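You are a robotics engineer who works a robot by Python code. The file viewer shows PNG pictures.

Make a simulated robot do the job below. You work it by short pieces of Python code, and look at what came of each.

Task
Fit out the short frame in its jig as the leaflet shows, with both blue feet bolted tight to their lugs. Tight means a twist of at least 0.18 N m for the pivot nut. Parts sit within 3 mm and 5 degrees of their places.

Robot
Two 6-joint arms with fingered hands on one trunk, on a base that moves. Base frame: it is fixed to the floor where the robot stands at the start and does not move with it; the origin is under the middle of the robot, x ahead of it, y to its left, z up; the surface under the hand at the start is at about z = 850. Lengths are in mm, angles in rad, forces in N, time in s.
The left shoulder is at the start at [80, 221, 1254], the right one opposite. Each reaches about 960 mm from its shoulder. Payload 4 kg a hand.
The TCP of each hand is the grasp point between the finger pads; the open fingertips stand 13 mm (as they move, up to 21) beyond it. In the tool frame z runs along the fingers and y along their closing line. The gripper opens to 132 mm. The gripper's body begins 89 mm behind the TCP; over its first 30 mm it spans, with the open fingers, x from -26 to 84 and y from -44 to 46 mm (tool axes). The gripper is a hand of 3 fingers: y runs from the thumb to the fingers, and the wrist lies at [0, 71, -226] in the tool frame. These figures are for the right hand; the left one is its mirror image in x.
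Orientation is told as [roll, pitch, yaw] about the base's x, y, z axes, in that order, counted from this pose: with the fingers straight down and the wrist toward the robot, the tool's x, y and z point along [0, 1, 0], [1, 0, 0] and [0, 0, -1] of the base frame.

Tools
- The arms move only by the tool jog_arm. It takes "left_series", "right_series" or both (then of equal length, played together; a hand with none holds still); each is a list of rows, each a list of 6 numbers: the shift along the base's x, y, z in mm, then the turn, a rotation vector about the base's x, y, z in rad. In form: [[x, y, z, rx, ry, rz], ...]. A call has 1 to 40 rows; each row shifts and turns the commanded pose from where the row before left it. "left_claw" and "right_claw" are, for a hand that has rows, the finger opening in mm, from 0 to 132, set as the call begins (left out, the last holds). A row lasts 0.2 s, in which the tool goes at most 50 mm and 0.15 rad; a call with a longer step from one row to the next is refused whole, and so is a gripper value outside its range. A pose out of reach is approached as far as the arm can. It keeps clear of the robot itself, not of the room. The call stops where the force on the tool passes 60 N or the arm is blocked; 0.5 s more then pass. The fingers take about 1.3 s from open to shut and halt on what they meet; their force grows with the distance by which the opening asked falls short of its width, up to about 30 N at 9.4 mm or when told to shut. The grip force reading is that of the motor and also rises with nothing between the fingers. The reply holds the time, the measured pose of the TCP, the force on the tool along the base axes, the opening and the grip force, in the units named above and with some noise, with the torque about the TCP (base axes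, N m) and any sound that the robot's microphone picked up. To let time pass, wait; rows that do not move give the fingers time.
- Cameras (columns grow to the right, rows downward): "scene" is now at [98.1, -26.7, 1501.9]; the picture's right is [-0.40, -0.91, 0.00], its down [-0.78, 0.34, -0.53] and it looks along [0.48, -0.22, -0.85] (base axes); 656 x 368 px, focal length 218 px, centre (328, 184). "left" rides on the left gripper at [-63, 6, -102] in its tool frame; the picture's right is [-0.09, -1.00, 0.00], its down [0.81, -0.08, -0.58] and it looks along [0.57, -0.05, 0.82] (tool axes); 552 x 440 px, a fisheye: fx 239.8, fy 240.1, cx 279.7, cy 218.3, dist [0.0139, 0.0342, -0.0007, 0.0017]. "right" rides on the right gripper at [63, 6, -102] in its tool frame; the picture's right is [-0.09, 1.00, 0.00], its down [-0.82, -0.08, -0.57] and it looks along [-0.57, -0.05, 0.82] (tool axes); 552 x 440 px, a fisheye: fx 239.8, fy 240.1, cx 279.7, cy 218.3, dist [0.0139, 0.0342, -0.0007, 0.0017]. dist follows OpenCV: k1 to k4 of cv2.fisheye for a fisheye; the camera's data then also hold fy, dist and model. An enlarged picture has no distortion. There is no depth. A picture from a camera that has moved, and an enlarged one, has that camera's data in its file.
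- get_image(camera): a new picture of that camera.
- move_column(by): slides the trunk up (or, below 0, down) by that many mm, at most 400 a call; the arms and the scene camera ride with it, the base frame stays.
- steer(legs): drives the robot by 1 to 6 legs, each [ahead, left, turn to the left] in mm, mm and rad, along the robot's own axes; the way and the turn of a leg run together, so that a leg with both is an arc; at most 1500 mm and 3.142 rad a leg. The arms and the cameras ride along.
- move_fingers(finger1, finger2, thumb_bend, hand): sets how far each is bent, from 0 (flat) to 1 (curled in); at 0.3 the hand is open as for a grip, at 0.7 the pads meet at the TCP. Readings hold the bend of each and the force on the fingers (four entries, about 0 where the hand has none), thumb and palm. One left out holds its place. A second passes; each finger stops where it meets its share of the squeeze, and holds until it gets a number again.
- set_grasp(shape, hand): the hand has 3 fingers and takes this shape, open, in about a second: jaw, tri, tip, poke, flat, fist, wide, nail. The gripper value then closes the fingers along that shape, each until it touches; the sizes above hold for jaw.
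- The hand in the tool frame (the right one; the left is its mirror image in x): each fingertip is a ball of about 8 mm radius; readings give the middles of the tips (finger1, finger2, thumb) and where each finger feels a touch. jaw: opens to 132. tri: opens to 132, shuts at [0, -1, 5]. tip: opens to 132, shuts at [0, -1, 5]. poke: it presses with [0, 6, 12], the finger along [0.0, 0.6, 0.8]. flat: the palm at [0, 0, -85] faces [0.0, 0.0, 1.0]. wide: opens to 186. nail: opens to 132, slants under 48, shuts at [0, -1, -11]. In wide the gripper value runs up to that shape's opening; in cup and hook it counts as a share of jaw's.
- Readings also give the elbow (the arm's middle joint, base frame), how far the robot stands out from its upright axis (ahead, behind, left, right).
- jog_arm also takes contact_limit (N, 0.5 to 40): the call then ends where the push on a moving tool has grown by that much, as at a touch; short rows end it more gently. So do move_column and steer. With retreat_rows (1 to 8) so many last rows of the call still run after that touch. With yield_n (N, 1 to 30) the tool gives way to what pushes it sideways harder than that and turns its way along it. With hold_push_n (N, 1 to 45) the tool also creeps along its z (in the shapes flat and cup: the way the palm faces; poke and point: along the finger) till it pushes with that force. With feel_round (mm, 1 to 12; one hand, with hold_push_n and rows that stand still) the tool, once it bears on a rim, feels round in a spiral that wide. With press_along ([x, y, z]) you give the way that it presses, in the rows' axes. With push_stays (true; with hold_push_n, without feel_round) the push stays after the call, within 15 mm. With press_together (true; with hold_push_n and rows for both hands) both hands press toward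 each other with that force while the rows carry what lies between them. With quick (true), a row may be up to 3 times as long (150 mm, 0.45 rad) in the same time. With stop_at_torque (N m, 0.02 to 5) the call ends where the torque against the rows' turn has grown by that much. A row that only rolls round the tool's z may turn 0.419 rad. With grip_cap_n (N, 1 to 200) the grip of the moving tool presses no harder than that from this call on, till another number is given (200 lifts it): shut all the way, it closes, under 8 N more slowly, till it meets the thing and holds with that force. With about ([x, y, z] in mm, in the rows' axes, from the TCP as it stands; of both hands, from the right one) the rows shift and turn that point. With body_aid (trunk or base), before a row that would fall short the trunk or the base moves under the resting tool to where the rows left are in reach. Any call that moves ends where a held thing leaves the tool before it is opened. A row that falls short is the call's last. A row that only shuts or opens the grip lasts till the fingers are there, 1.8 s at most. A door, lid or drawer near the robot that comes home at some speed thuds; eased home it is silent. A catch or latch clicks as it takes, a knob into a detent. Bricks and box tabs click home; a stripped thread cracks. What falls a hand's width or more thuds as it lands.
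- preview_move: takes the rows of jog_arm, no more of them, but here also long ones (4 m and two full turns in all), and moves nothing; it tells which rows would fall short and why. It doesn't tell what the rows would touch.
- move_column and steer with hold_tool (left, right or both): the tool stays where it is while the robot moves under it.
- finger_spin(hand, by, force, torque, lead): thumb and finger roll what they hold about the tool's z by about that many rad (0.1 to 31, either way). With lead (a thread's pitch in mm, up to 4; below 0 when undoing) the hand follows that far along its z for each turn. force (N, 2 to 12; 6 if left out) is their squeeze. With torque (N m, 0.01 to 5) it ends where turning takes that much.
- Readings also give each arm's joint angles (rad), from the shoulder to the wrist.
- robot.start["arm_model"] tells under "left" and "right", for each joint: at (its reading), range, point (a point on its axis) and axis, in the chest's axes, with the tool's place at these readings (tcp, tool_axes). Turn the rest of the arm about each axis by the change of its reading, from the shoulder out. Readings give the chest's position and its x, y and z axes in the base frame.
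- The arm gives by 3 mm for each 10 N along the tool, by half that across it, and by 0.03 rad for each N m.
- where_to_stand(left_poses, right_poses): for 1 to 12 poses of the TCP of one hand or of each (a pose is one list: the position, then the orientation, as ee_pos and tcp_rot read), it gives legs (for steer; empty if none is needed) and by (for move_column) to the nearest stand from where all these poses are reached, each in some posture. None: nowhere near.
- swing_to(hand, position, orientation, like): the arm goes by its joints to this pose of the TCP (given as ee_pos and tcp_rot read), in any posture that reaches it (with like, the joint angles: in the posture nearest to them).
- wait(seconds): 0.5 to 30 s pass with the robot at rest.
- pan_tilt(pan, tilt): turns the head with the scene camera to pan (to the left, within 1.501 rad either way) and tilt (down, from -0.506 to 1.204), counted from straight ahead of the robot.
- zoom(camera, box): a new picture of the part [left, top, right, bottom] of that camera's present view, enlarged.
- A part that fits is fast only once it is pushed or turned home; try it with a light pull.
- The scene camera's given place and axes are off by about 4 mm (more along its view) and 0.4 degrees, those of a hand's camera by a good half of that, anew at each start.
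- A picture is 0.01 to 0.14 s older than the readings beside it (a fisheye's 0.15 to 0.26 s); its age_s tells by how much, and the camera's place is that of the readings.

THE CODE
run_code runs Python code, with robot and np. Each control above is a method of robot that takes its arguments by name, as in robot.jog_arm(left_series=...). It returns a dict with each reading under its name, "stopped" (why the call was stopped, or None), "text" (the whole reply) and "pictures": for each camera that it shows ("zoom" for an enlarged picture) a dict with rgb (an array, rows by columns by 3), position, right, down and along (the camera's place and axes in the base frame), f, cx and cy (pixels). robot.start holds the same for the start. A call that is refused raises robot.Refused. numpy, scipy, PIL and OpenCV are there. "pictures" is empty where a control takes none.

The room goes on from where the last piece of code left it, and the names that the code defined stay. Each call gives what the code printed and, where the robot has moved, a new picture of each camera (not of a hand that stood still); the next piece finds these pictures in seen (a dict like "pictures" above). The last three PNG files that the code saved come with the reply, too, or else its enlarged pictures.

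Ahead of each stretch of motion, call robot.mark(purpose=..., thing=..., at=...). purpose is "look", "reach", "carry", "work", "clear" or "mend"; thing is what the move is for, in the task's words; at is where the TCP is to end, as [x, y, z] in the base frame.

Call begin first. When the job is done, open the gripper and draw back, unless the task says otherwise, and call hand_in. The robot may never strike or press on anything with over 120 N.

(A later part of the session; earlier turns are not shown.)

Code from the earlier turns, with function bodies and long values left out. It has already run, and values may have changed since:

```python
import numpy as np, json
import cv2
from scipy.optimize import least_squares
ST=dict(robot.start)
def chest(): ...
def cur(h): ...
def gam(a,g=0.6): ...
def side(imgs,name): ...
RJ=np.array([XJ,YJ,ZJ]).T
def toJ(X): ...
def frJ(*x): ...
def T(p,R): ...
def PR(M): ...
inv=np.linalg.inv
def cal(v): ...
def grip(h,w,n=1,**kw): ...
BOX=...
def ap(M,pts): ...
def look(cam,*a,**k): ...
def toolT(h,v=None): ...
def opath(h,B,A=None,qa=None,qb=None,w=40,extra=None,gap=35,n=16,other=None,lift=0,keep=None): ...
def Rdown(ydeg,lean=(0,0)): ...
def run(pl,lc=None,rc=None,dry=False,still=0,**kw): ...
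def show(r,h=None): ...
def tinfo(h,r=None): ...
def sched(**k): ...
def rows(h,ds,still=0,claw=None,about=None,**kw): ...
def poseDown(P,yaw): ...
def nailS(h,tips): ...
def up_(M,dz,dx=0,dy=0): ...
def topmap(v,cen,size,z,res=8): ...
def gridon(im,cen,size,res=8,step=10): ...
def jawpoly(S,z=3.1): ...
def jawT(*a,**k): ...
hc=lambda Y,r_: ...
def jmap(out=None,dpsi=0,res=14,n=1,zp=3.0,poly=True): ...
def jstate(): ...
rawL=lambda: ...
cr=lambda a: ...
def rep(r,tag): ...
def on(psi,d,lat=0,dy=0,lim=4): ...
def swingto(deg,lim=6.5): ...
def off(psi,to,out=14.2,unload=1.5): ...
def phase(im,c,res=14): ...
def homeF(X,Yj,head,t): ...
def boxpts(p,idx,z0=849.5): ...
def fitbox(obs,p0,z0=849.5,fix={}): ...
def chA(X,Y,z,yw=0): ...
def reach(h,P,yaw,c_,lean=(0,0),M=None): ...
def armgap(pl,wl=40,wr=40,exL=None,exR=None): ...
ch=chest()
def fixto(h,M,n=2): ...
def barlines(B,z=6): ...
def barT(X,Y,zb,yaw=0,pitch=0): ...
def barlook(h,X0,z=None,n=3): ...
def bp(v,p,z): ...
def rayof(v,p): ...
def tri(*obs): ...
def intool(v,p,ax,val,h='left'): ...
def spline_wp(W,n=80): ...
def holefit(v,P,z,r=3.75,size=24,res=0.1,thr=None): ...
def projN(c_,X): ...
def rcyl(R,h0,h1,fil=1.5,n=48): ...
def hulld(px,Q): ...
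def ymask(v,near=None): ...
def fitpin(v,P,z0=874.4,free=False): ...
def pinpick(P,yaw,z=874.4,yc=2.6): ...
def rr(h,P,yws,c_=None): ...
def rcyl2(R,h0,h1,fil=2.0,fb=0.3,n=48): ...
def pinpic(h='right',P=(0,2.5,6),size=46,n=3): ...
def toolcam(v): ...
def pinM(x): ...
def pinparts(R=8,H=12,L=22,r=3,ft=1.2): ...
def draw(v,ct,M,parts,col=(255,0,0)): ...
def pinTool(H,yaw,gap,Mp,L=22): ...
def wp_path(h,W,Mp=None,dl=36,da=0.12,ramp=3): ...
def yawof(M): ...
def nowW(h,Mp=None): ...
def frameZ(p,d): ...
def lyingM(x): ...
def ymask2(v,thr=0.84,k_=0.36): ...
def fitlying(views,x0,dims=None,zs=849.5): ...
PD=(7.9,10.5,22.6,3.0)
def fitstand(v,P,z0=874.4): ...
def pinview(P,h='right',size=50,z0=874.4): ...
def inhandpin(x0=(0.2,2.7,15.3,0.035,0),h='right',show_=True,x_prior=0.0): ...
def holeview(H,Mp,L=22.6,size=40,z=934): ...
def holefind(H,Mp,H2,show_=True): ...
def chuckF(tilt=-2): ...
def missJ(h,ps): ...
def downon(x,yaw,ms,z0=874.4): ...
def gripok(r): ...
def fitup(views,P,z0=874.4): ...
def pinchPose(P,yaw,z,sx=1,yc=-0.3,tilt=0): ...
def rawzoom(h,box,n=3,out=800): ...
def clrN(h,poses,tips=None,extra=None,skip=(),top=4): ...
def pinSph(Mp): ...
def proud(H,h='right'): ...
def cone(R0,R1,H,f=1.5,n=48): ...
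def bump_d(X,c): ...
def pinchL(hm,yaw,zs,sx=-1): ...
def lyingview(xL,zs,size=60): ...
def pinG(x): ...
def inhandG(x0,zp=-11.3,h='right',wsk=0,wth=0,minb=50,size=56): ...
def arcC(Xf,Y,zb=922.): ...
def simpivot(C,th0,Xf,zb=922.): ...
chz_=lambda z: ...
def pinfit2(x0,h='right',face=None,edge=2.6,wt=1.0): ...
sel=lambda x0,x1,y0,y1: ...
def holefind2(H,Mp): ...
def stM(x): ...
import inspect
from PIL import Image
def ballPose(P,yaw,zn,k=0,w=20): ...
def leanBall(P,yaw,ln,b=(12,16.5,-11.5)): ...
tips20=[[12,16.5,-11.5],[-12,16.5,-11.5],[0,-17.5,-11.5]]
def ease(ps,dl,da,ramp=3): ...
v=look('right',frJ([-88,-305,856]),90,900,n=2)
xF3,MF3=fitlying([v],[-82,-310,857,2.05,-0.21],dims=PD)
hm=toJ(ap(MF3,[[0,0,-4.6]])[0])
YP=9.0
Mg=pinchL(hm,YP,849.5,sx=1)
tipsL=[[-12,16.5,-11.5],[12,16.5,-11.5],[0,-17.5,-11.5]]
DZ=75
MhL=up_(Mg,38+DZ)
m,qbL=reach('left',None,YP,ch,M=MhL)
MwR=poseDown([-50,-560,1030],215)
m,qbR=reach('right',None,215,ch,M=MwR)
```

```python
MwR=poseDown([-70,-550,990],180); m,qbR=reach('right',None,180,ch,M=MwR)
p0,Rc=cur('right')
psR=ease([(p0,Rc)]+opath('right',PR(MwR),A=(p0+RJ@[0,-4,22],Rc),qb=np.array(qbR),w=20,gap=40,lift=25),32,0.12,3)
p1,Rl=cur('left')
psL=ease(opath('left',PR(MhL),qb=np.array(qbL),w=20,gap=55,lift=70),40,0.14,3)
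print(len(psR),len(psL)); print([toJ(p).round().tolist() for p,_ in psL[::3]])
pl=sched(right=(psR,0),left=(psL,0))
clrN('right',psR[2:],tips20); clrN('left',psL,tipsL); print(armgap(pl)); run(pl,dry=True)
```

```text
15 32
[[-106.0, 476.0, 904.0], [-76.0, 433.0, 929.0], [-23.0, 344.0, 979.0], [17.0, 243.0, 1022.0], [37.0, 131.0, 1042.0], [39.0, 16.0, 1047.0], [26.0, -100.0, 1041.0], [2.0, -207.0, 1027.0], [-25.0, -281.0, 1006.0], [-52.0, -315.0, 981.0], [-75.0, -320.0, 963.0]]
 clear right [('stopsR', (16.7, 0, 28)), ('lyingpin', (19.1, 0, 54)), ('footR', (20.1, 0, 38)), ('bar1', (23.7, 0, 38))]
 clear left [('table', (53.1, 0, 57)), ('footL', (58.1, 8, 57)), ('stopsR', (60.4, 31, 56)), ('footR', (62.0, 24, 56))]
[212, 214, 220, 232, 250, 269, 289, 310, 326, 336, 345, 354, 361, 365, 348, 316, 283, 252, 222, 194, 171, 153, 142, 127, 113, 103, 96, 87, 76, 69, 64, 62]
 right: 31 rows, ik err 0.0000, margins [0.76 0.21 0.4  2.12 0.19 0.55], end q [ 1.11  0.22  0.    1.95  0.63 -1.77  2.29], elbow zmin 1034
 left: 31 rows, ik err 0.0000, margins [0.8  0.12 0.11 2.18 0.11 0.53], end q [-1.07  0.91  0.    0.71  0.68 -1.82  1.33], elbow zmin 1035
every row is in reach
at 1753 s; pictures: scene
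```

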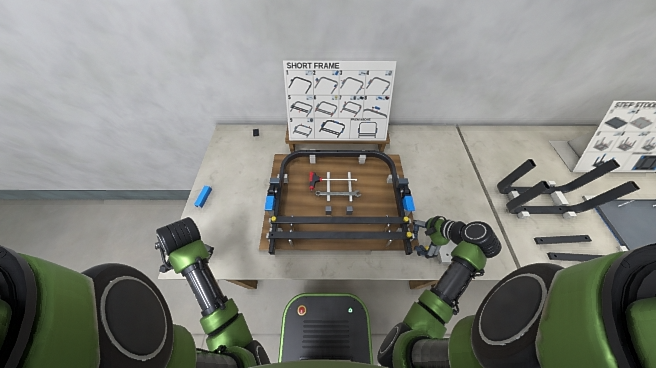

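```python
robot.mark(purpose="mend", thing="fallen yellow pin (reach it with the left hand)", at=up_(Mg,38)[:3,3].round(1).tolist())
r=run(pl,lc=19.5); 
zc=toJ(chest()[0])[2]; print(zc)
r=show(robot.move_column(by=-DZ)); ch=chest(); print(toJ(ch[0])); tinfo('left',r)
r=show(robot.wait(seconds=0.5),'left')
v=look('left',frJ([-80,-308,856]),80,900,n=3); xF4,MF4=fitlying([v],xF3[:5],dims=PD)
print('head mid',toJ(ap(MF4,[[0,0,-4.6]])[0]).round(1),'tip',toJ(ap(MF4,[[0,0,22.6]])[0]).round(1))
```

```text
right: 31 rows, ik err 0.0000, margins [0.76 0.21 0.4  2.12 0.19 0.55], end q [ 1.11  0.22  0.    1.95  0.63 -1.77  2.29], elbow zmin 1034
 left: 31 rows, ik err 0.0000, margins [0.8  0.12 0.11 2.18 0.11 0.53], end q [-1.07  0.91  0.    0.71  0.68 -1.82  1.33], elbow zmin 1035
t=1760.4 stop=None
 left J[-76.8, -323.2, 961.4] F(J)[-0.1, -0.4, -0.9] T(J)[0.03, -0.01, -0.02] w 19.3 gf 0.0 q [-1.07, 0.9, 0.73, 0.67, -1.83, 1.34]
 right J[-70.0, -550.2, 989.5] F(J)[0.0, -0.9, 0.1] T(J)[-0.03, -0.01, -0.02] w 19.8 gf 0.1 q [1.12, 0.22, 1.96, 0.63, -1.78, 2.29]
  >> stops so far: 1
  right J [ -70.  -550.2  989.5]  miss(J) [ 0.  -0.2 -0.5] rot miss [ 5. -1.  1.]
  left J [ -76.8 -323.2  961.4]  miss(J) [ 0.8 -2.8  0.4] rot miss [ 2. -2. -3.]
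1410.2
t=1762.1 stop=None
 left J[-76.8, -321.7, 885.8] F(J)[-0.3, 0.2, -0.1] T(J)[0.01, 0.0, -0.02] w 19.3 gf 0.0 q [-1.07, 0.9, 0.73, 0.67, -1.83, 1.33]
 right J[-71.4, -549.4, 915.0] F(J)[0.2, -0.1, 0.6] T(J)[0.02, -0.03, 0.0] w 19.8 gf 0.1 q [1.12, 0.22, 1.96, 0.64, -1.78, 2.29]
  >> stops so far: 1
[-404.02   47.48 1336.3 ]
  tipsJ [[-57.3, -331.1, 896.0], [-62.5, -307.8, 896.9], [-96.9, -325.7, 898.0]] TCP [ -77.2 -322.   885.9]
   [] tips [[-12.0, 18.3, -10.1], [11.8, 16.7, -10.9], [-0.6, -20.0, -12.2]] F [0.1, 0.0, 0.1, 0.0, 0.1, 0.0]
t=1762.6 stop=None
 left J[-76.7, -321.9, 885.6] F(J)[-0.7, -0.4, -0.1] T(J)[0.01, -0.01, 0.01] w 19.3 gf 0.0 q [-1.07, 0.9, 0.73, 0.67, -1.83, 1.33]
  >> stops so far: 1
[ -80.72 -311.15  856.97    2.17   -0.24] [124.4 -14. ] rms 1.02
head mid [ -78.2 -314.8  858.1] tip [ -93.1 -293.1  851.5]
at 1763 s; pictures: scene, right, left, a.png
```

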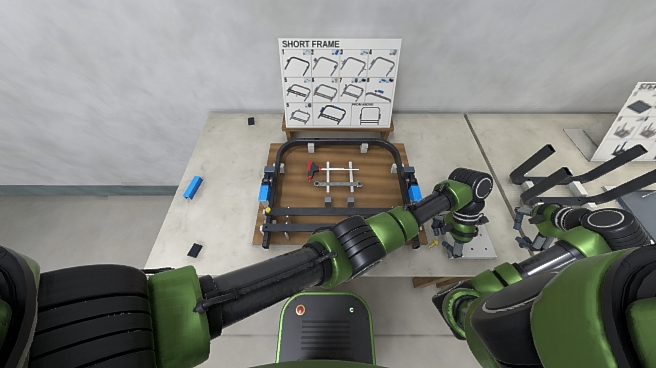

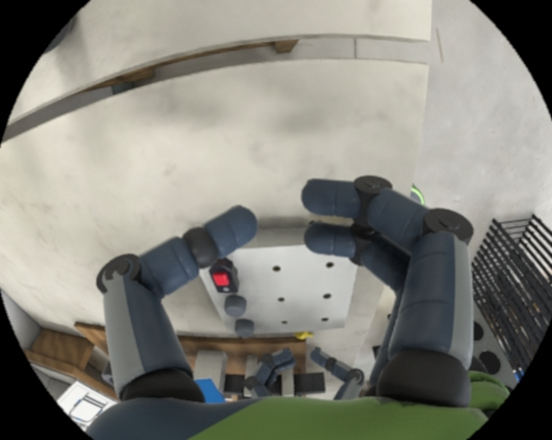

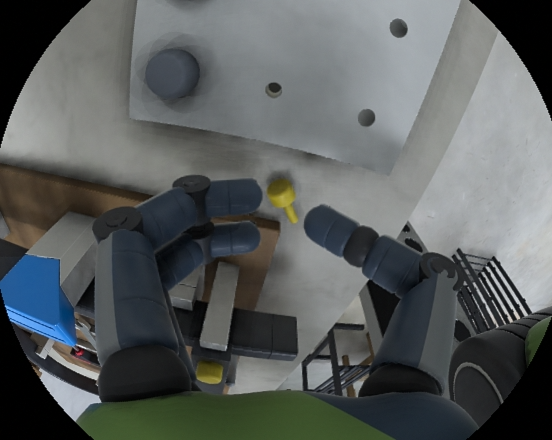

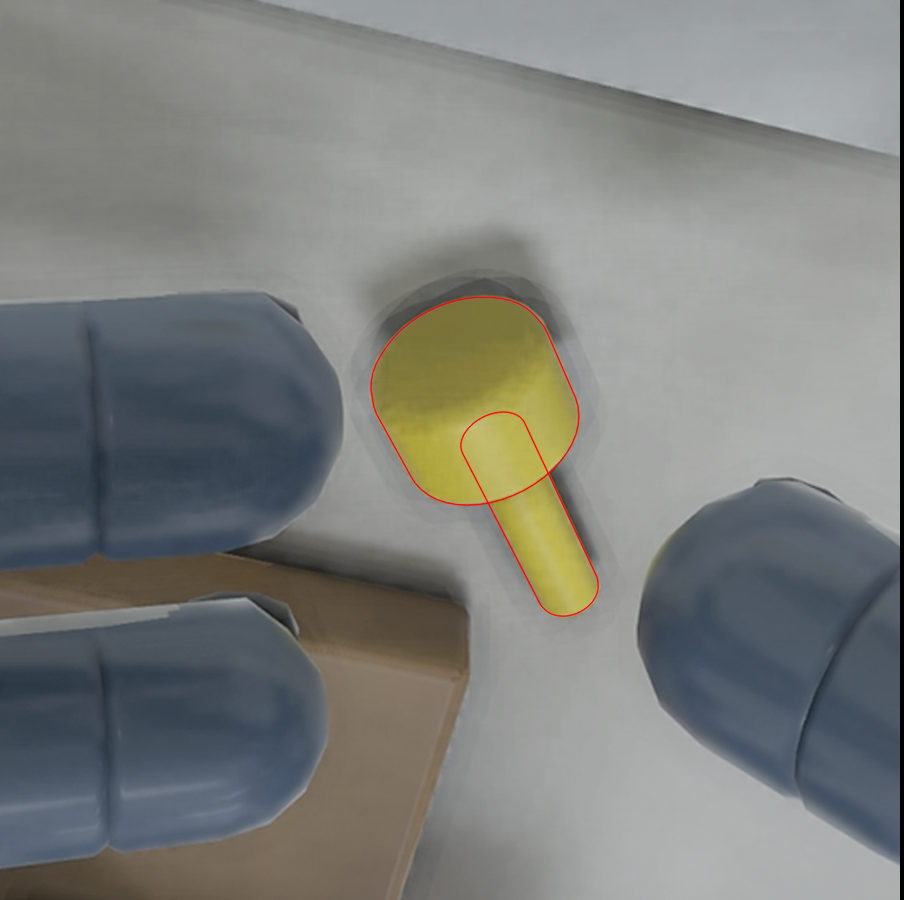

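```python
for n in('lyingview','holefind2'):
    s_=inspect.getsource(globals()[n]).replace("'right'","HH"); exec(s_.replace('def '+n+'(','def '+n+'H('))
HH='left'
hm=toJ(ap(MF4,[[0,0,-4.6]])[0]); Rm=Rdown(8.6); Mg=T(frJ([hm[0],hm[1],849.5])-Rm@[5.75,-0.8,-1.5],Rm)
e,rv=fixto('left',Mg); dz=e[2]+9
r=rows('left',[(e[0]*0.3,e[1]*0.3,dz*0.2,*(rv*0.3)),(e[0]*0.4,e[1]*0.4,dz*0.3,*(rv*0.4)),(e[0]*0.3,e[1]*0.3,dz*0.3,*(rv*0.3)),(0,0,dz*0.2)],still=3); tinfo('left',r)
xF5,MF5,Mt=lyingviewH(xF4,849.5)
```

```text
to go [  0.3   1.7 -37.7] [-3.  2. -4.]
t=1764.0 stop=None
 left J[-77.1, -320.6, 858.3] F(J)[0.3, -0.4, -0.2] T(J)[-0.03, 0.05, 0.04] w 19.3 gf 0.0 q [-1.07, 0.91, 0.62, 0.66, -1.76, 1.27]
  >> stops so far: 1
  tipsJ [[-57.0, -330.0, 867.9], [-62.2, -306.7, 868.8], [-96.6, -324.6, 870.0]] TCP [ -76.9 -320.9  857.8]
   [] tips [[-12.0, 18.3, -10.1], [11.8, 16.7, -10.9], [-0.6, -20.0, -12.2]] F [0.0, 0.0, 0.1, 0.0, 0.0, 0.0]
 lying [ -80.54 -310.85  857.04] [124.5 -13.4] rms 1.08 head mid in tool [ 6.49 -0.13 -0.27] skew 25.7
at 1764 s; pictures: scene, left, a.png
```

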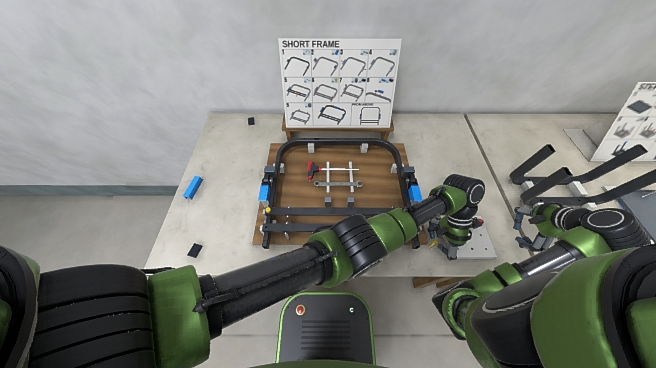

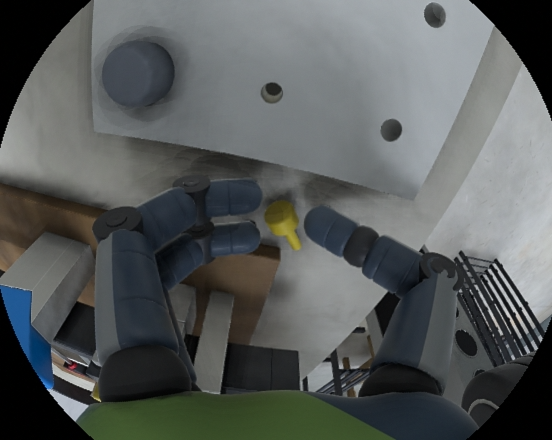

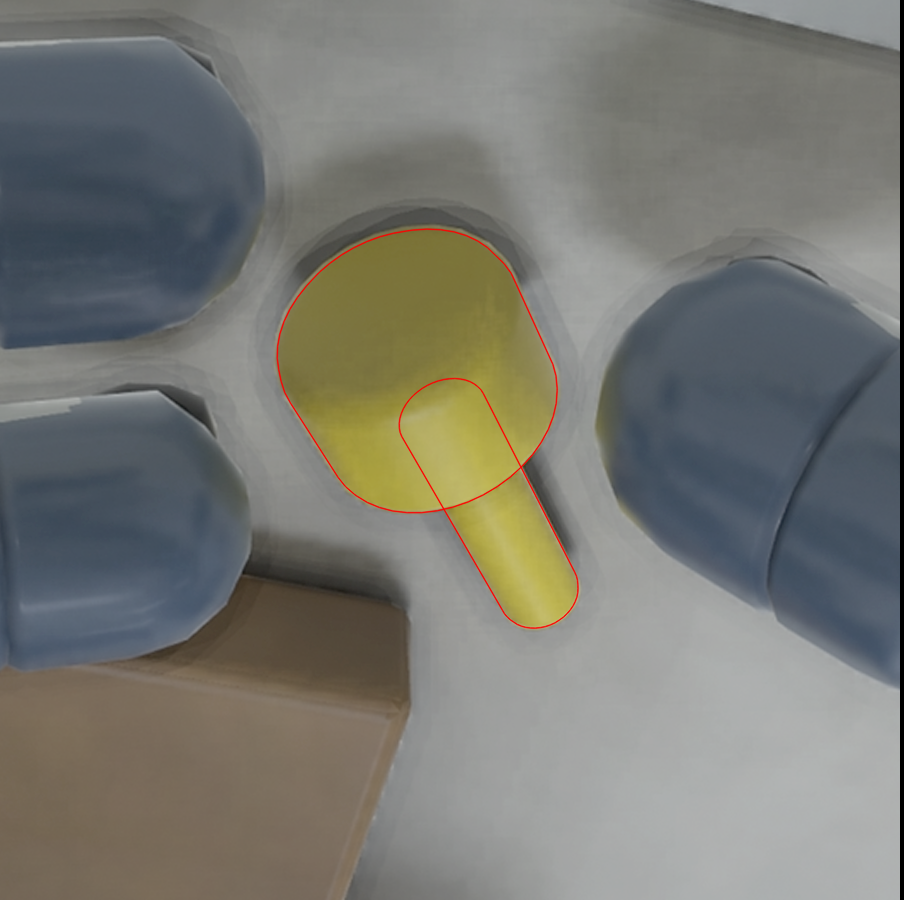

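```python
r=rows('left',[(0.3,0.6,-3),(0,0,-3)]+[(0,0,-1.4)]*5,contact_limit=3); tinfo('left',r)
r=show(robot.wait(seconds=0.5),'left')
xF5,MF5,Mt=lyingviewH(xF5,849.5)
```

```text
t=1765.8 stop=stopped in row 7 (left hand): the force on the tool changed by as much as was asked; the commanded pose now lies on the row's line, as far along as the tool got
 left J[-76.8, -320.8, 848.6] F(J)[0.0, 0.0, 0.8] T(J)[-0.01, 0.06, 0.06] w 19.7 gf 0.0 q [-1.07, 0.92, 0.58, 0.66, -1.73, 1.25]
  >> stops so far: 1 | stopped in row 7 (left hand): the force on the tool changed by as much as was asked; the commanded pose now lies on the row's line, as far along as the tool got
  tipsJ [[-56.5, -329.9, 858.7], [-61.7, -306.6, 859.6], [-96.1, -324.5, 860.8]] TCP [ -76.4 -320.8  848.6]
   ['left_touch: [-, -, [-1.0, -16.9, -1.8]]'] tips [[-12.0, 18.3, -10.1], [11.8, 16.7, -10.9], [-0.6, -20.0, -12.2]] F [0.1, 0.1, 0.0, 0.1, 0.9, 0.0]
t=1766.4 stop=None
 left J[-76.6, -321.0, 848.6] F(J)[-0.1, 0.2, 1.0] T(J)[-0.03, -0.0, -0.01] w 19.7 gf 0.0 q [-1.07, 0.92, 0.57, 0.66, -1.73, 1.25]
  >> stops so far: 1
 lying [ -80.32 -311.42  856.95] [124.6 -13.4] rms 2.07 head mid in tool [ 6.03 -0.56 -9.34] skew 25.9
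at 1766 s; pictures: scene, left, a.png
```

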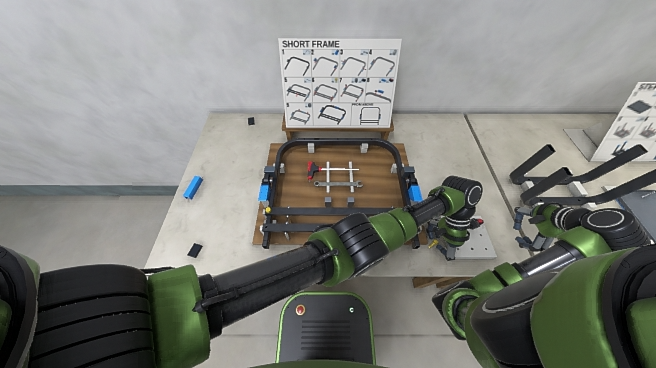

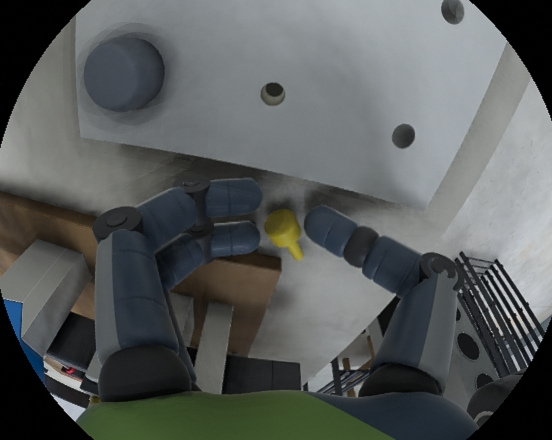

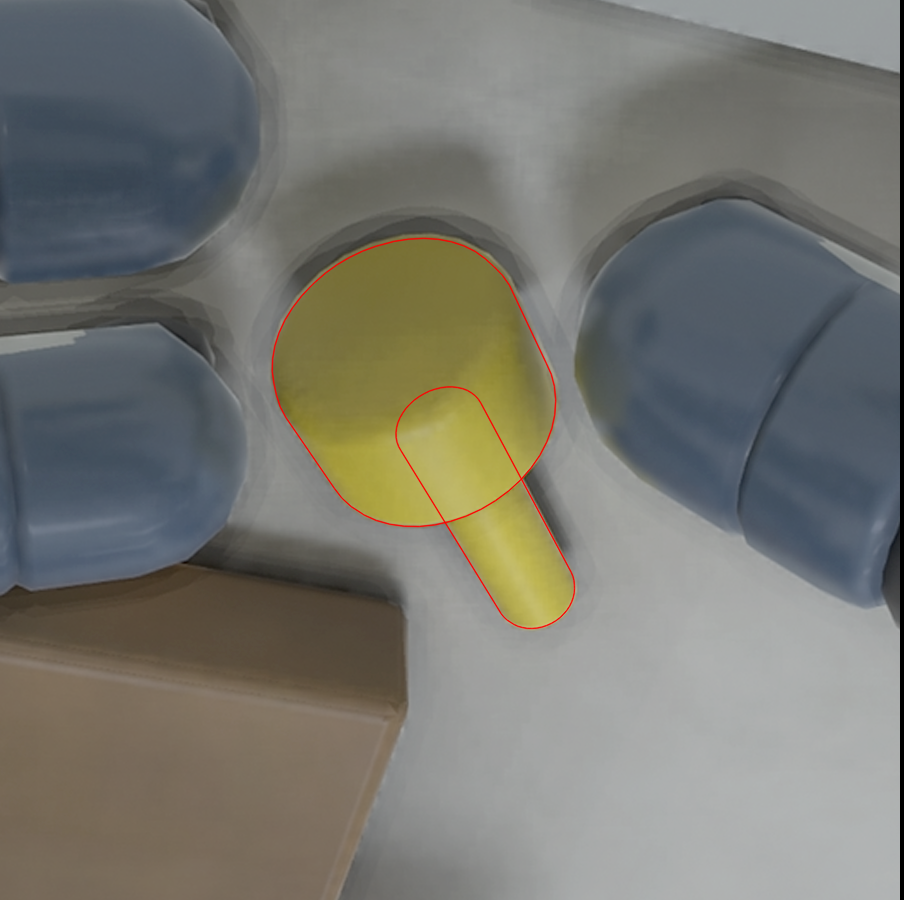

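```python
r=grip('left',0,3,grip_cap_n=6,hold_push_n=3); tinfo('left',r)
v=look('left',ap(toolT('left'),[[12,-2,-9]])[0],60,900,n=3); side([gam(v['rgb'],0.7)],'a.png')
```

```text
t=1768.9 stop=None
 left J[-76.5, -320.8, 847.1] F(J)[-1.0, -1.2, 2.1] T(J)[-0.0, 0.03, -0.01] w 7.7 gf 5.8 q [-1.07, 0.92, 0.56, 0.65, -1.72, 1.24]
  >> stops so far: 1
  tips [[-11.4, 5.1, -13.2], [11.7, 14.1, -10.9], [0.5, -13.0, -13.0]] forces [0.0, 4.1, 0.0, 0.1, 5.9, 0.0]
  tipsJ [[-69.5, -331.8, 860.1], [-64.1, -307.6, 857.9], [-89.2, -322.8, 859.9]] TCP [ -76.3 -321.3  846.9]
   ['left_touch: [-, [9.7, 9.6, -11.0], [2.0, -7.1, -9.9]]'] tips [[-11.4, 5.1, -13.2], [11.7, 14.1, -10.9], [0.5, -13.0, -13.0]] F [0.0, 4.1, 0.0, 0.1, 5.9, 0.0]
at 1769 s; pictures: scene, left, a.png
```

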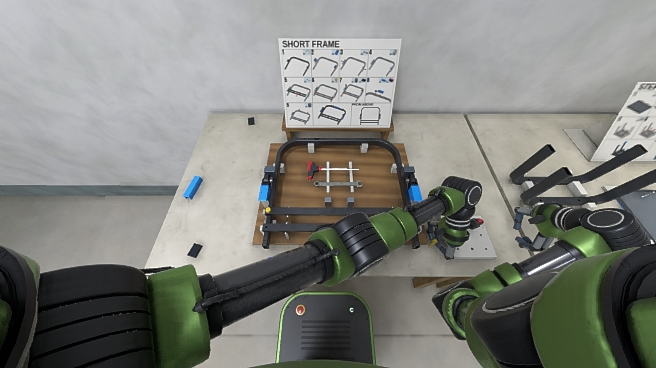

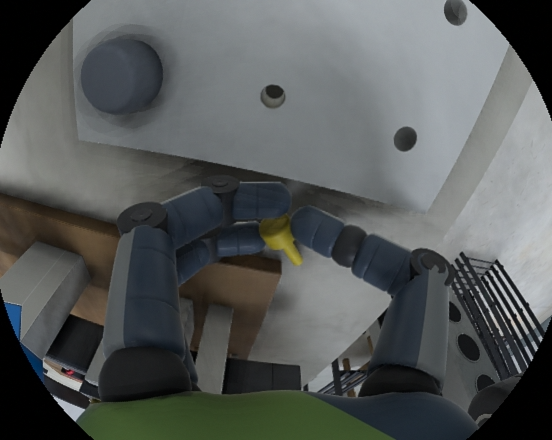

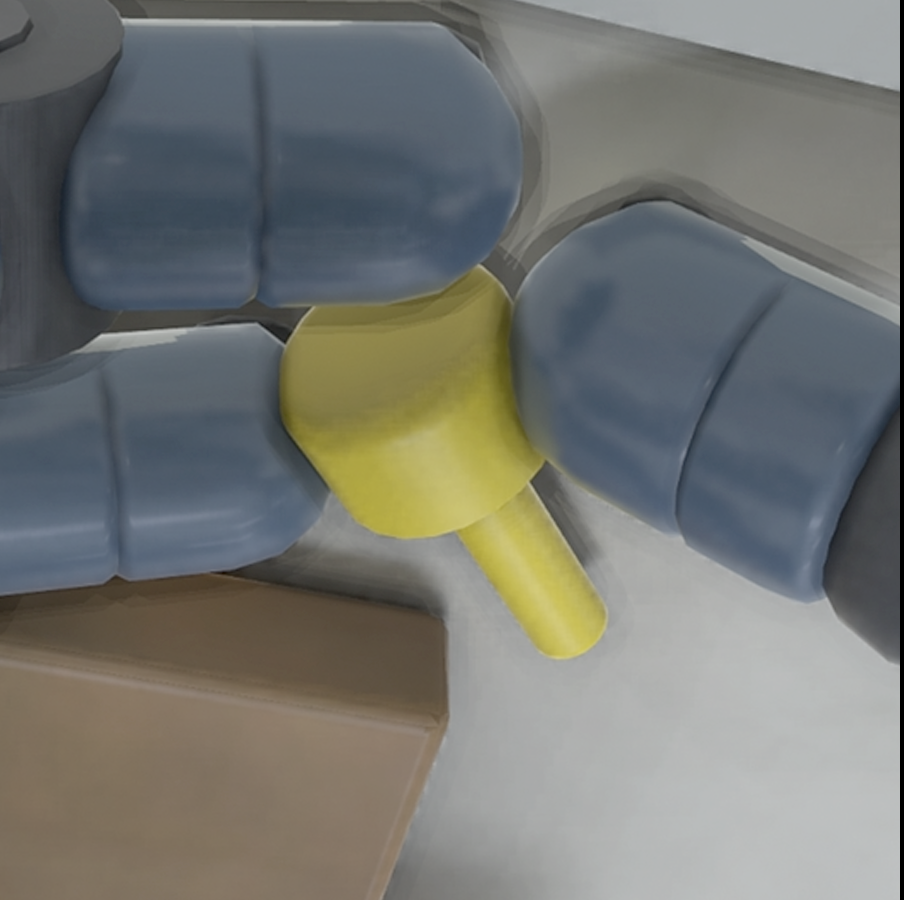

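```python
BOX.pop('lyingpin',None)
robot.mark(purpose="carry", thing="yellow pin", at=frJ([38,-105,906]).tolist())
r=rows('left',[(0,0,2),(0,0,5),(0,0,8),(0,0,6)],still=3); tinfo('left',r)
def pinGL(x):
    sk,th_=x[3],x[4]; u=np.array([np.cos(sk),-np.sin(sk),0]); p=np.array([np.sin(sk),np.cos(sk),0]); a=u*np.sin(th_)+np.array([0,0,1.])*np.cos(th_); a/=np.linalg.norm(a)
    b=np.cross(p,a); b/=np.linalg.norm(b); return T(np.array(x[:3])+a*4.6,np.c_[b,np.cross(a,b),a])
def freeC(v,ct,h,P0,edge=2.6,k_=0.33):
    c=ymask2(v,k_=k_); S=nailS(h,ST[h+'_fingertips']); keep=np.ones(len(c),bool); dh=np.linalg.norm(np.array(P0)-ct['position'])
    for s_i in S[:42]:
        q=projN(ct,[s_i[:3]])[0]; dist=np.linalg.norm(s_i[:3]-ct['position'])
        if dist<dh+3: keep&=np.linalg.norm(c-q,axis=1)>(s_i[3]+edge)*ct['f']/dist
    return c[keep]
def inhandGL(x0,zp=-10.5,h='left'):
    Mt=toolT(h); v=look(h,ap(Mt@pinGL(x0),[[0,0,5]])[0],56,900,n=3); ct=toolcam(v); a_,b_=pinparts(*PD,ft=0.9); c=freeC(v,ct,h,x0[:3])[::3]
    def res(x):
        M=pinGL(x); return np.r_[np.minimum(hulld(projN(ct,ap(M,a_)),c),hulld(projN(ct,ap(M,b_)),c))/3,np.repeat((x[2]-zp)/0.7,8)]
    s=least_squares(res,x0,loss='soft_l1',x_scale=[1,1,1,.03,.03]); M=pinGL(s.x); print(' in hand',s.x[:3].round(2),np.degrees(s.x[3:]).round(1),'rms',np.sqrt(np.mean(s.fun**2)).round(2))
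    o=draw(v,ct,M,(a_,b_))
    for p in c: cv2.circle(o,(int(p[0]),int(p[1])),1,(0,255,0),-1)
    side([o],'a.png'); return M,s.x
MG,xg=inhandGL([6,0.5,-10.5,0.48,1.34])
```

```text
t=1770.5 stop=None
 left J[-75.9, -319.6, 866.5] F(J)[1.6, -0.3, -0.9] T(J)[0.01, 0.01, 0.01] w 7.7 gf 5.4 q [-1.07, 0.9, 0.67, 0.66, -1.79, 1.3]
  >> stops so far: 1
  tipsJ [[-69.0, -330.3, 879.9], [-63.6, -306.1, 877.7], [-88.7, -321.3, 879.7]] TCP [ -75.7 -319.7  866.7]
   ['left_touch: [-, [8.8, 8.8, -10.6], [3.1, -5.6, -12.6]]'] tips [[-11.4, 5.1, -13.2], [11.7, 14.1, -10.9], [0.5, -13.0, -13.0]] F [0.1, 3.8, 0.0, 0.0, 3.7, 0.1]
 in hand [  6.76   1.64 -10.22] [29.6 78.8] rms 0.37
at 1771 s; pictures: scene, left, a.png
```

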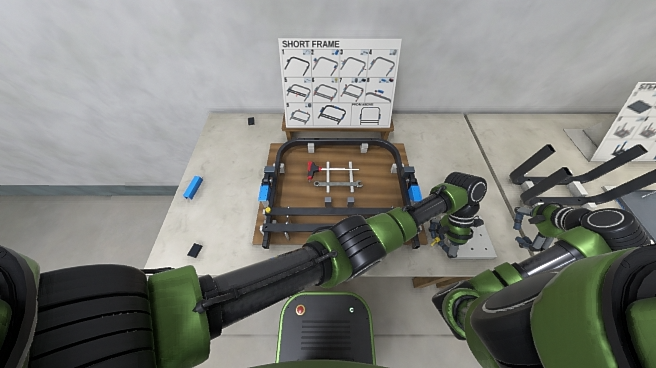

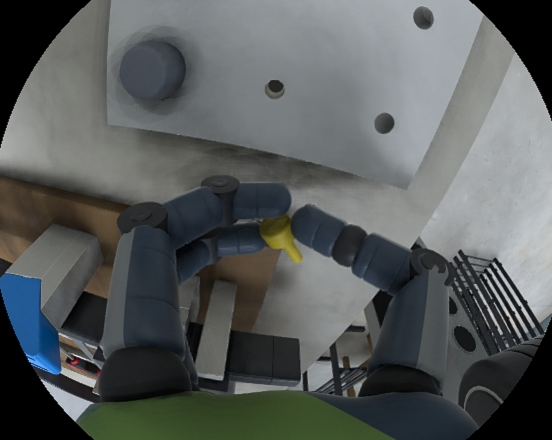

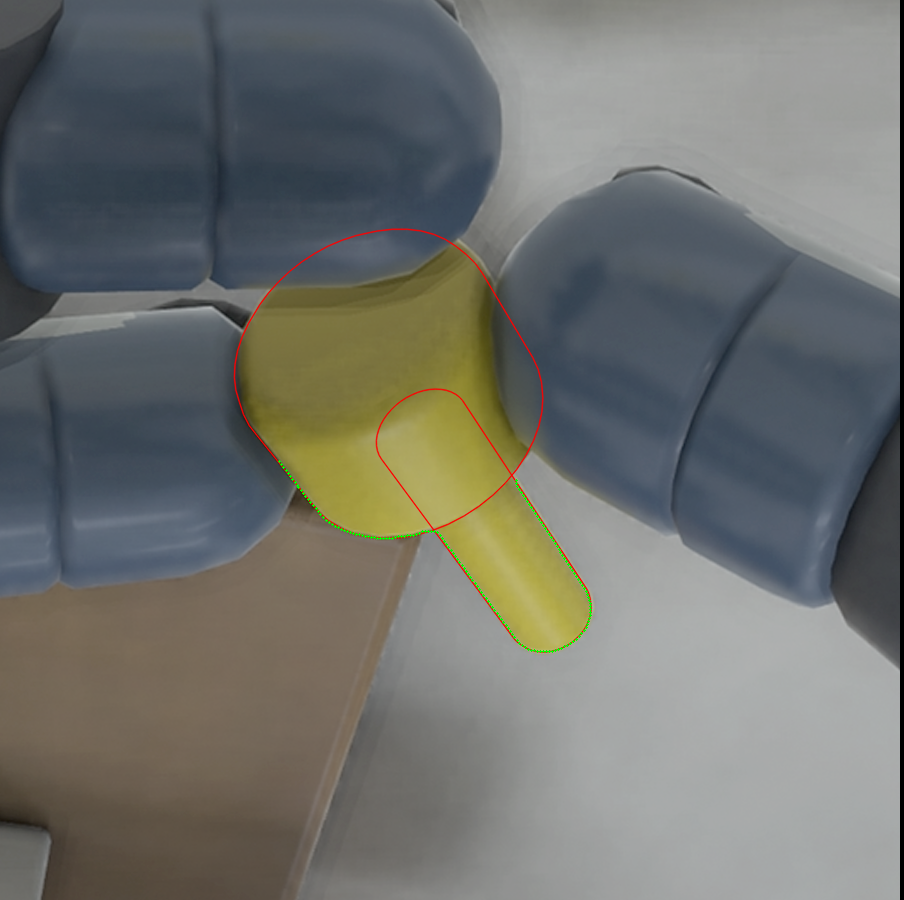

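```python
MCL=T([6.5,1.0,-11.2],np.eye(3)); YV=62.0; YC=-108
def arcCm(Xf,Y,zb=922.):
    A=arcC(0,Y,zb); A[:,0]=Xf-A[:,0]; return A
A=arcCm(12.3,YC); Af=spline_wp(np.c_[A,np.full(len(A),YV)],30); print(A.round(1).tolist())
for z in(1436,1466,1500):
    c_=chz_(z); print(z,[reach('left',P,yw,c_)[0] for P,yw in(([46,YC-5,906],YV),([20,YC-5,946],YV),([-50,236,950],100),([-50,236,950],115),([-50,236,950],130),([-50,236,930],115),([62,-37,875],90),([-130,-230,905],90))],[reach('right',P,yw,c_)[0] for P,yw in(([62,37,875],270),([-130,230,905],270))])
clrN('left',[PR(poseDown(w[:3],w[3])@inv(MCL)) for w in Af],top=6)
clrN('left',[PR(poseDown([X,YC,z],YV)@inv(MCL)) for X,z in((46,917),(46,940),(40,917))],extra=pinSph(MG),top=6)
```

```text
[[33.6, -108.0, 916.7], [33.8, -108.0, 922.0], [33.1, -108.0, 927.6], [31.4, -108.0, 933.0], [28.6, -108.0, 938.3], [24.5, -108.0, 943.2], [20.6, -108.0, 947.7], [17.7, -108.0, 952.5], [15.3, -108.0, 956.8]]
1436 [0.4, 0.31, 0.13, 0.15, 0.1, 0.14, 0.63, 0.31] [0.49, 0.4]
1466 [0.47, 0.38, 0.18, 0.13, 0.08, 0.12, 0.66, 0.34] [0.54, 0.43]
1500 [0.55, 0.45, 0.16, 0.11, 0.07, 0.11, 0.67, 0.38] [0.55, 0.47]
 clear left [('bar1', (0.6, 0, 35)), ('pinsR', (11.8, 0, 36)), ('caps', (27.7, 0, 19)), ('board', (43.8, 0, 55)), ('bar2', (47.8, 0, 38)), ('pinfR', (52.3, 0, 38))]
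 clear left [('bar1', (6.0, 2, 35)), ('pinsR', (12.6, 2, 36)), ('caps', (27.6, 0, 19)), ('board', (44.1, 0, 55)), ('spanner', (52.8, 0, 5)), ('pinfR', (53.2, 2, 38))]
at 1771 s; pictures: none, as the robot has not moved
```

```python
r=show(robot.move_column(by=130),'left'); ch=chest(); print(toJ(ch[0])); tinfo('left',r)
W0=nowW('left',MCL); print(W0)
ps=wp_path('left',[W0,[-35,-260,1003,22],[22,-165,985,46],[46,-115,950,59],[46,YC,917,YV]],MCL,dl=24,da=0.10,ramp=3)
print(len(ps)); clrN('left',ps,extra=pinSph(MG)); run({'left':ps},dry=True)
```

```text
t=1772.8 stop=None
 left J[-75.4, -319.7, 994.8] F(J)[0.6, 0.3, -0.7] T(J)[-0.01, -0.02, -0.03] w 7.8 gf 5.9 q [-1.07, 0.9, 0.67, 0.66, -1.79, 1.3]
  >> stops so far: 1
[-403.93   45.48 1466.5 ]
  tipsJ [[-68.8, -330.3, 1008.2], [-63.4, -306.1, 1006.0], [-88.5, -321.3, 1008.0]] TCP [ -75.6 -319.8  995. ]
   ['left_touch: [-, [8.9, 8.2, -10.5], [2.6, -5.7, -11.6]]'] tips [[-11.4, 5.1, -13.2], [11.7, 14.1, -10.9], [0.5, -13.0, -13.0]] F [0.0, 4.2, 0.1, 0.1, 4.1, 0.0]
[ -75.58 -313.27 1006.28    8.77]
16
 clear left [('bar1', (7.0, 13, 62)), ('pinsR', (13.9, 15, 38)), ('caps', (27.4, 15, 19)), ('footR', (41.2, 7, 53))]
 left: 15 rows, ik err 0.0000, margins [0.81 0.84 0.62 2.15 0.19 1.22], end q [-0.65  0.38  0.    1.3   0.69 -1.54  1.77], elbow zmin 1133
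every row is in reach
at 1773 s; pictures: scene, right, left
```

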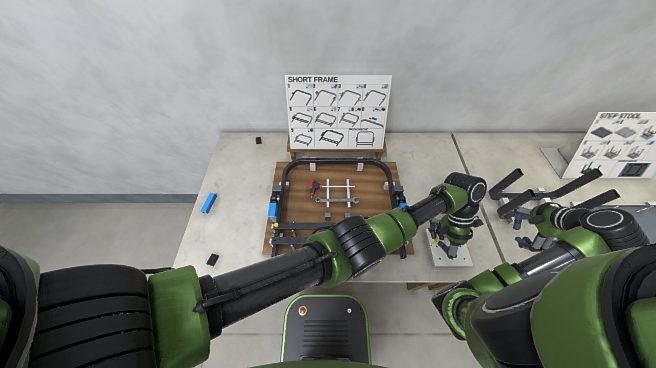

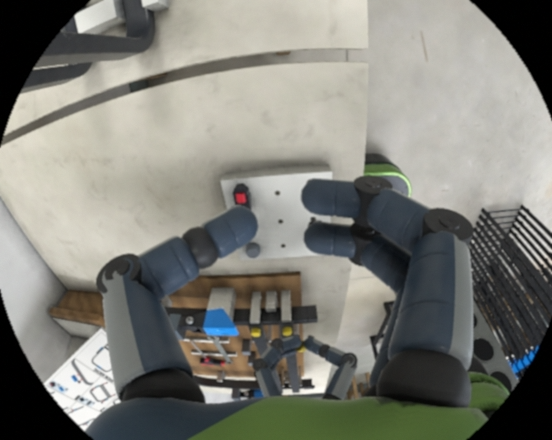

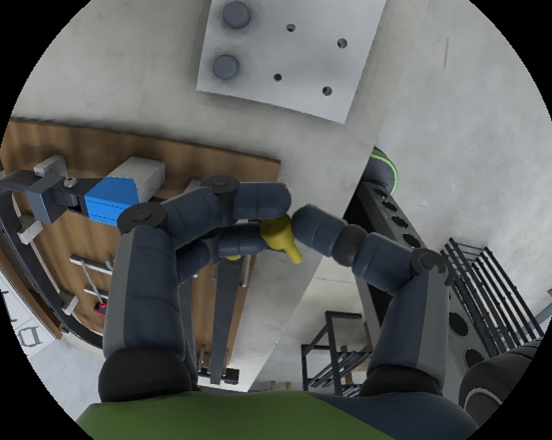

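```python
r=run({'left':ps},still=3); tinfo('left',r); ms=missJ('left',ps); print(nowW('left',MCL))
MG,xg=inhandGL(xg,zp=-10.3); imA=np.array(Image.open('a.png'))
vb=look('left',frJ([6,-85,930]),80,900,n=3)
side([imA,gridon(topmap(vb,(6,-85),44,934,20),(6,-85),44,20,2)],'a.png'); print(toJ(cal(vb)['position']))
```

```text
left: 15 rows, ik err 0.0000, margins [0.81 0.84 0.62 2.15 0.19 1.22], end q [-0.65  0.38  0.    1.3   0.69 -1.54  1.77], elbow zmin 1133
t=1776.5 stop=None
 left J[50.0, -110.4, 906.9] F(J)[-0.3, -0.7, -0.6] T(J)[-0.01, -0.0, -0.03] w 7.8 gf 5.6 q [-0.66, 0.37, 1.32, 0.69, -1.55, 1.78]
  >> stops so far: 1
  left J [  50.  -110.4  906.9]  miss(J) [-1.4  1.5  1.3] rot miss [-2. -2. -3.]
  tipsJ [[63.0, -111.7, 920.1], [46.8, -92.9, 917.7], [44.0, -122.1, 919.9]] TCP [  50.5 -110.9  906.9]
   ['left_touch: [-, [8.3, 8.0, -10.3], [3.0, -6.5, -11.0]]'] tips [[-11.4, 5.1, -13.2], [11.7, 14.1, -10.9], [0.5, -13.0, -13.0]] F [0.0, 4.2, 0.1, 0.0, 4.1, 0.0]
[  45.25 -106.89  918.07   61.92]
 in hand [ 7.1   1.41 -9.87] [29.  79.3] rms 0.56
[ 109.6  -133.88 1007.57]
at 1777 s; pictures: scene, left, a.png
```

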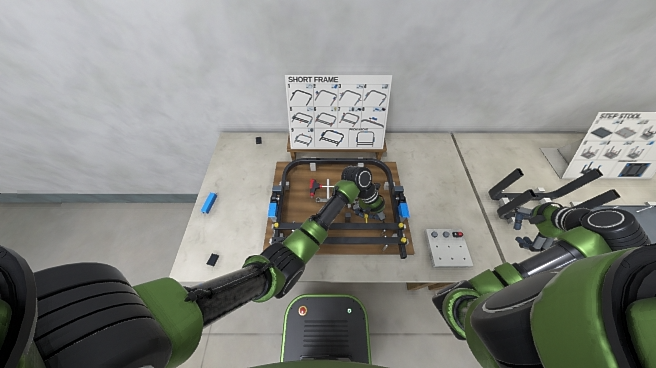

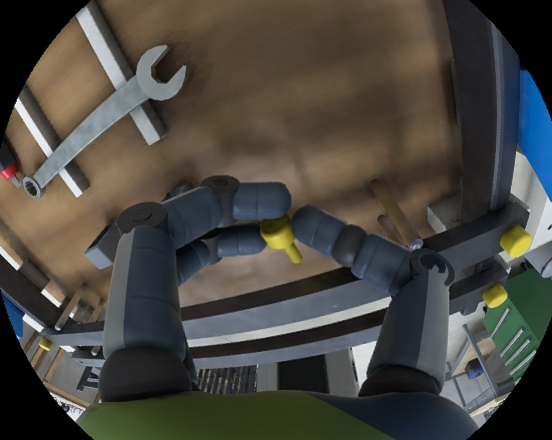

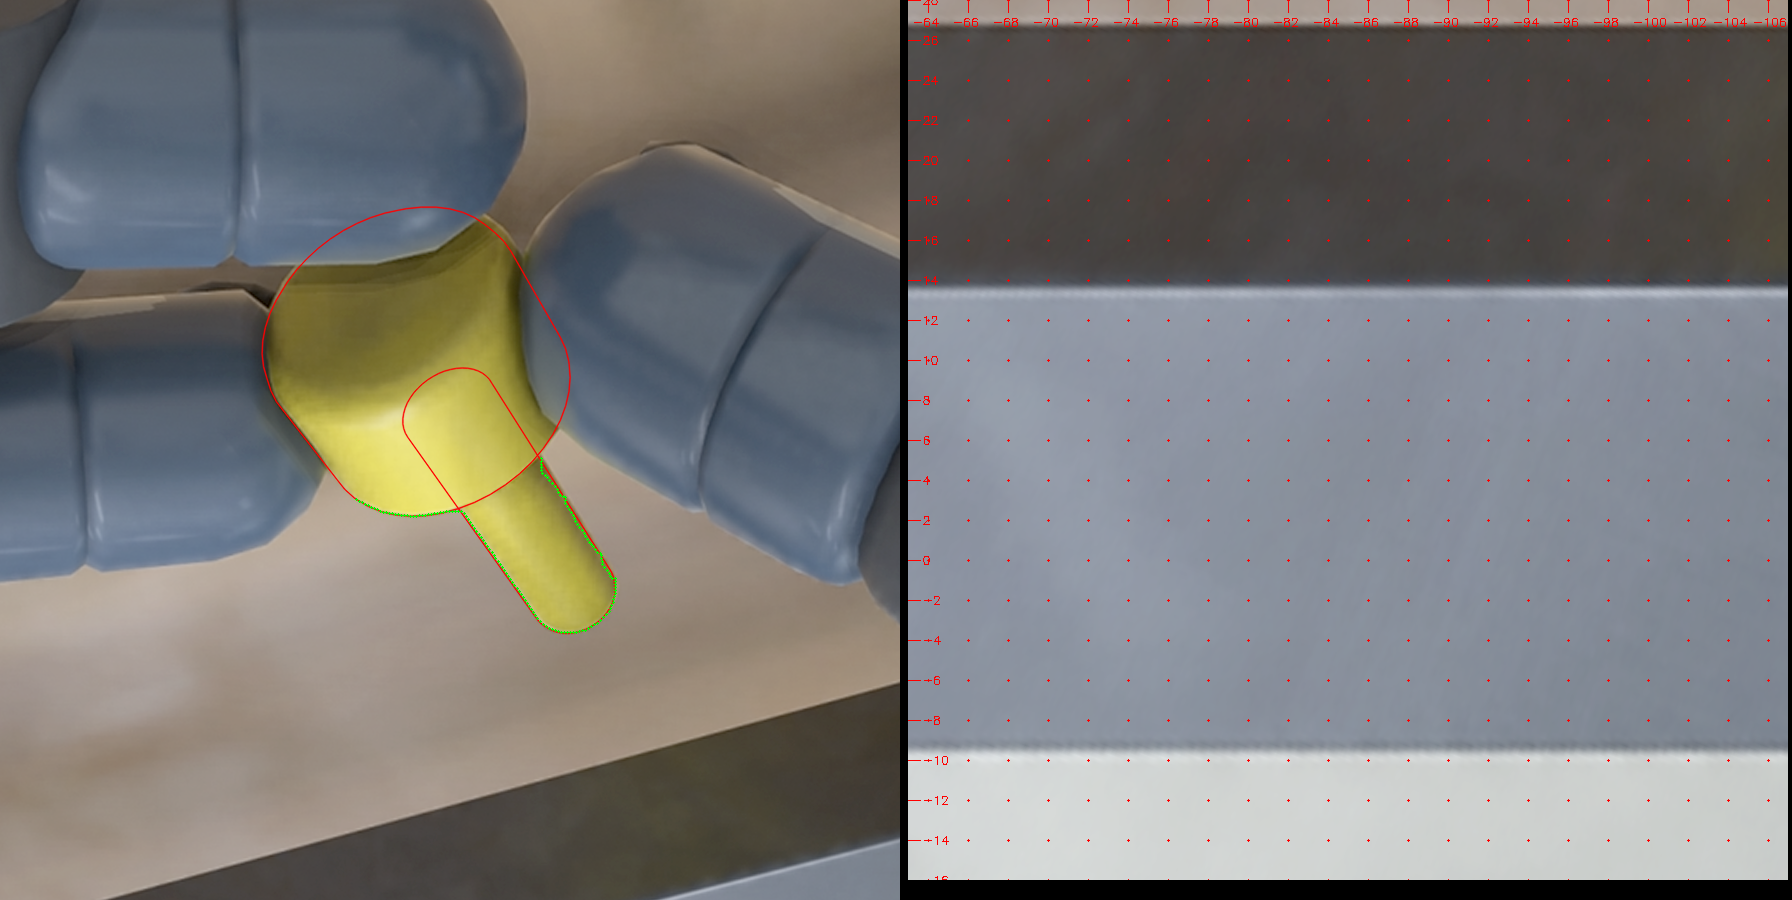

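```python
Xf=13.0; A=arcCm(Xf,YC,921.8); C0=nowW('left',MCL)[:3]; A[:,1]=C0[1]
A=np.vstack([C0+ms*[-0.6,0,-0.6],[41,C0[1],917.0],[Xf+24,C0[1],918.0],A[1:-2]+[[1.0,0,0],[0.5,0,0],[0,0,0],[0,0,0],[0,0,0],[0,0,0]]]); print(A.round(1).tolist())
robot.mark(purpose="mend", thing="yellow pin (turn it upright against the bar's edge)", at=(poseDown(A[-1],YV)@inv(MCL))[:3,3].round(1).tolist())
S_=spline_wp(np.c_[A,np.zeros(len(A))],14)[:,:3]; D=np.diff(S_,axis=0); print(np.linalg.norm(D,axis=1).round(1))
r=rows('left',list(D),still=3,contact_limit=4); tinfo('left',r); print(nowW('left',MCL))
v=look('left',ap(toolT('left'),[[6,0,-3]])[0],50,900,n=3); ct=toolcam(v)
vs_=look('scene',frJ([16,-107,940]),70,900,n=3)
side([draw(v,ct,pinGL([6.5,1.2,-10.8,0.5,0.26]),pinparts(*PD,ft=0.9)),gam(vs_['rgb'],0.7)],'a.png')
```

```text
[[46.1, -106.9, 917.3], [41.0, -106.9, 917.0], [37.0, -106.9, 918.0], [35.5, -106.9, 921.8], [34.3, -106.9, 927.4], [32.1, -106.9, 932.8], [29.3, -106.9, 938.1], [25.2, -106.9, 943.0], [21.3, -106.9, 947.5]]
[3.3 3.4 3.  3.5 3.3 3.3 3.3 3.3 3.3 3.3 3.3 3.3 3.3]
t=1780.0 stop=None
 left J[25.7, -110.6, 938.7] F(J)[1.4, 0.1, -0.9] T(J)[-0.0, 0.02, 0.01] w 4.9 gf 5.8 q [-0.69, 0.32, 1.48, 0.68, -1.61, 1.87]
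  >> stops so far: 1
  tipsJ [[38.9, -112.9, 950.2], [22.3, -94.3, 949.1], [20.7, -121.7, 950.1]] TCP [  26.1 -111.5  938.4]
   ['left_touch: [[-4.4, 2.6, -10.9], [8.8, 8.2, -10.9], [2.6, -4.4, -10.9]]'] tips [[-12.0, 4.8, -11.8], [11.4, 13.4, -10.8], [-0.1, -11.6, -11.7]] F [0.9, 4.0, 0.0, 0.0, 4.1, 0.0]
[  20.79 -107.5   949.56   61.89]
at 1780 s; pictures: scene, left, a.png
```

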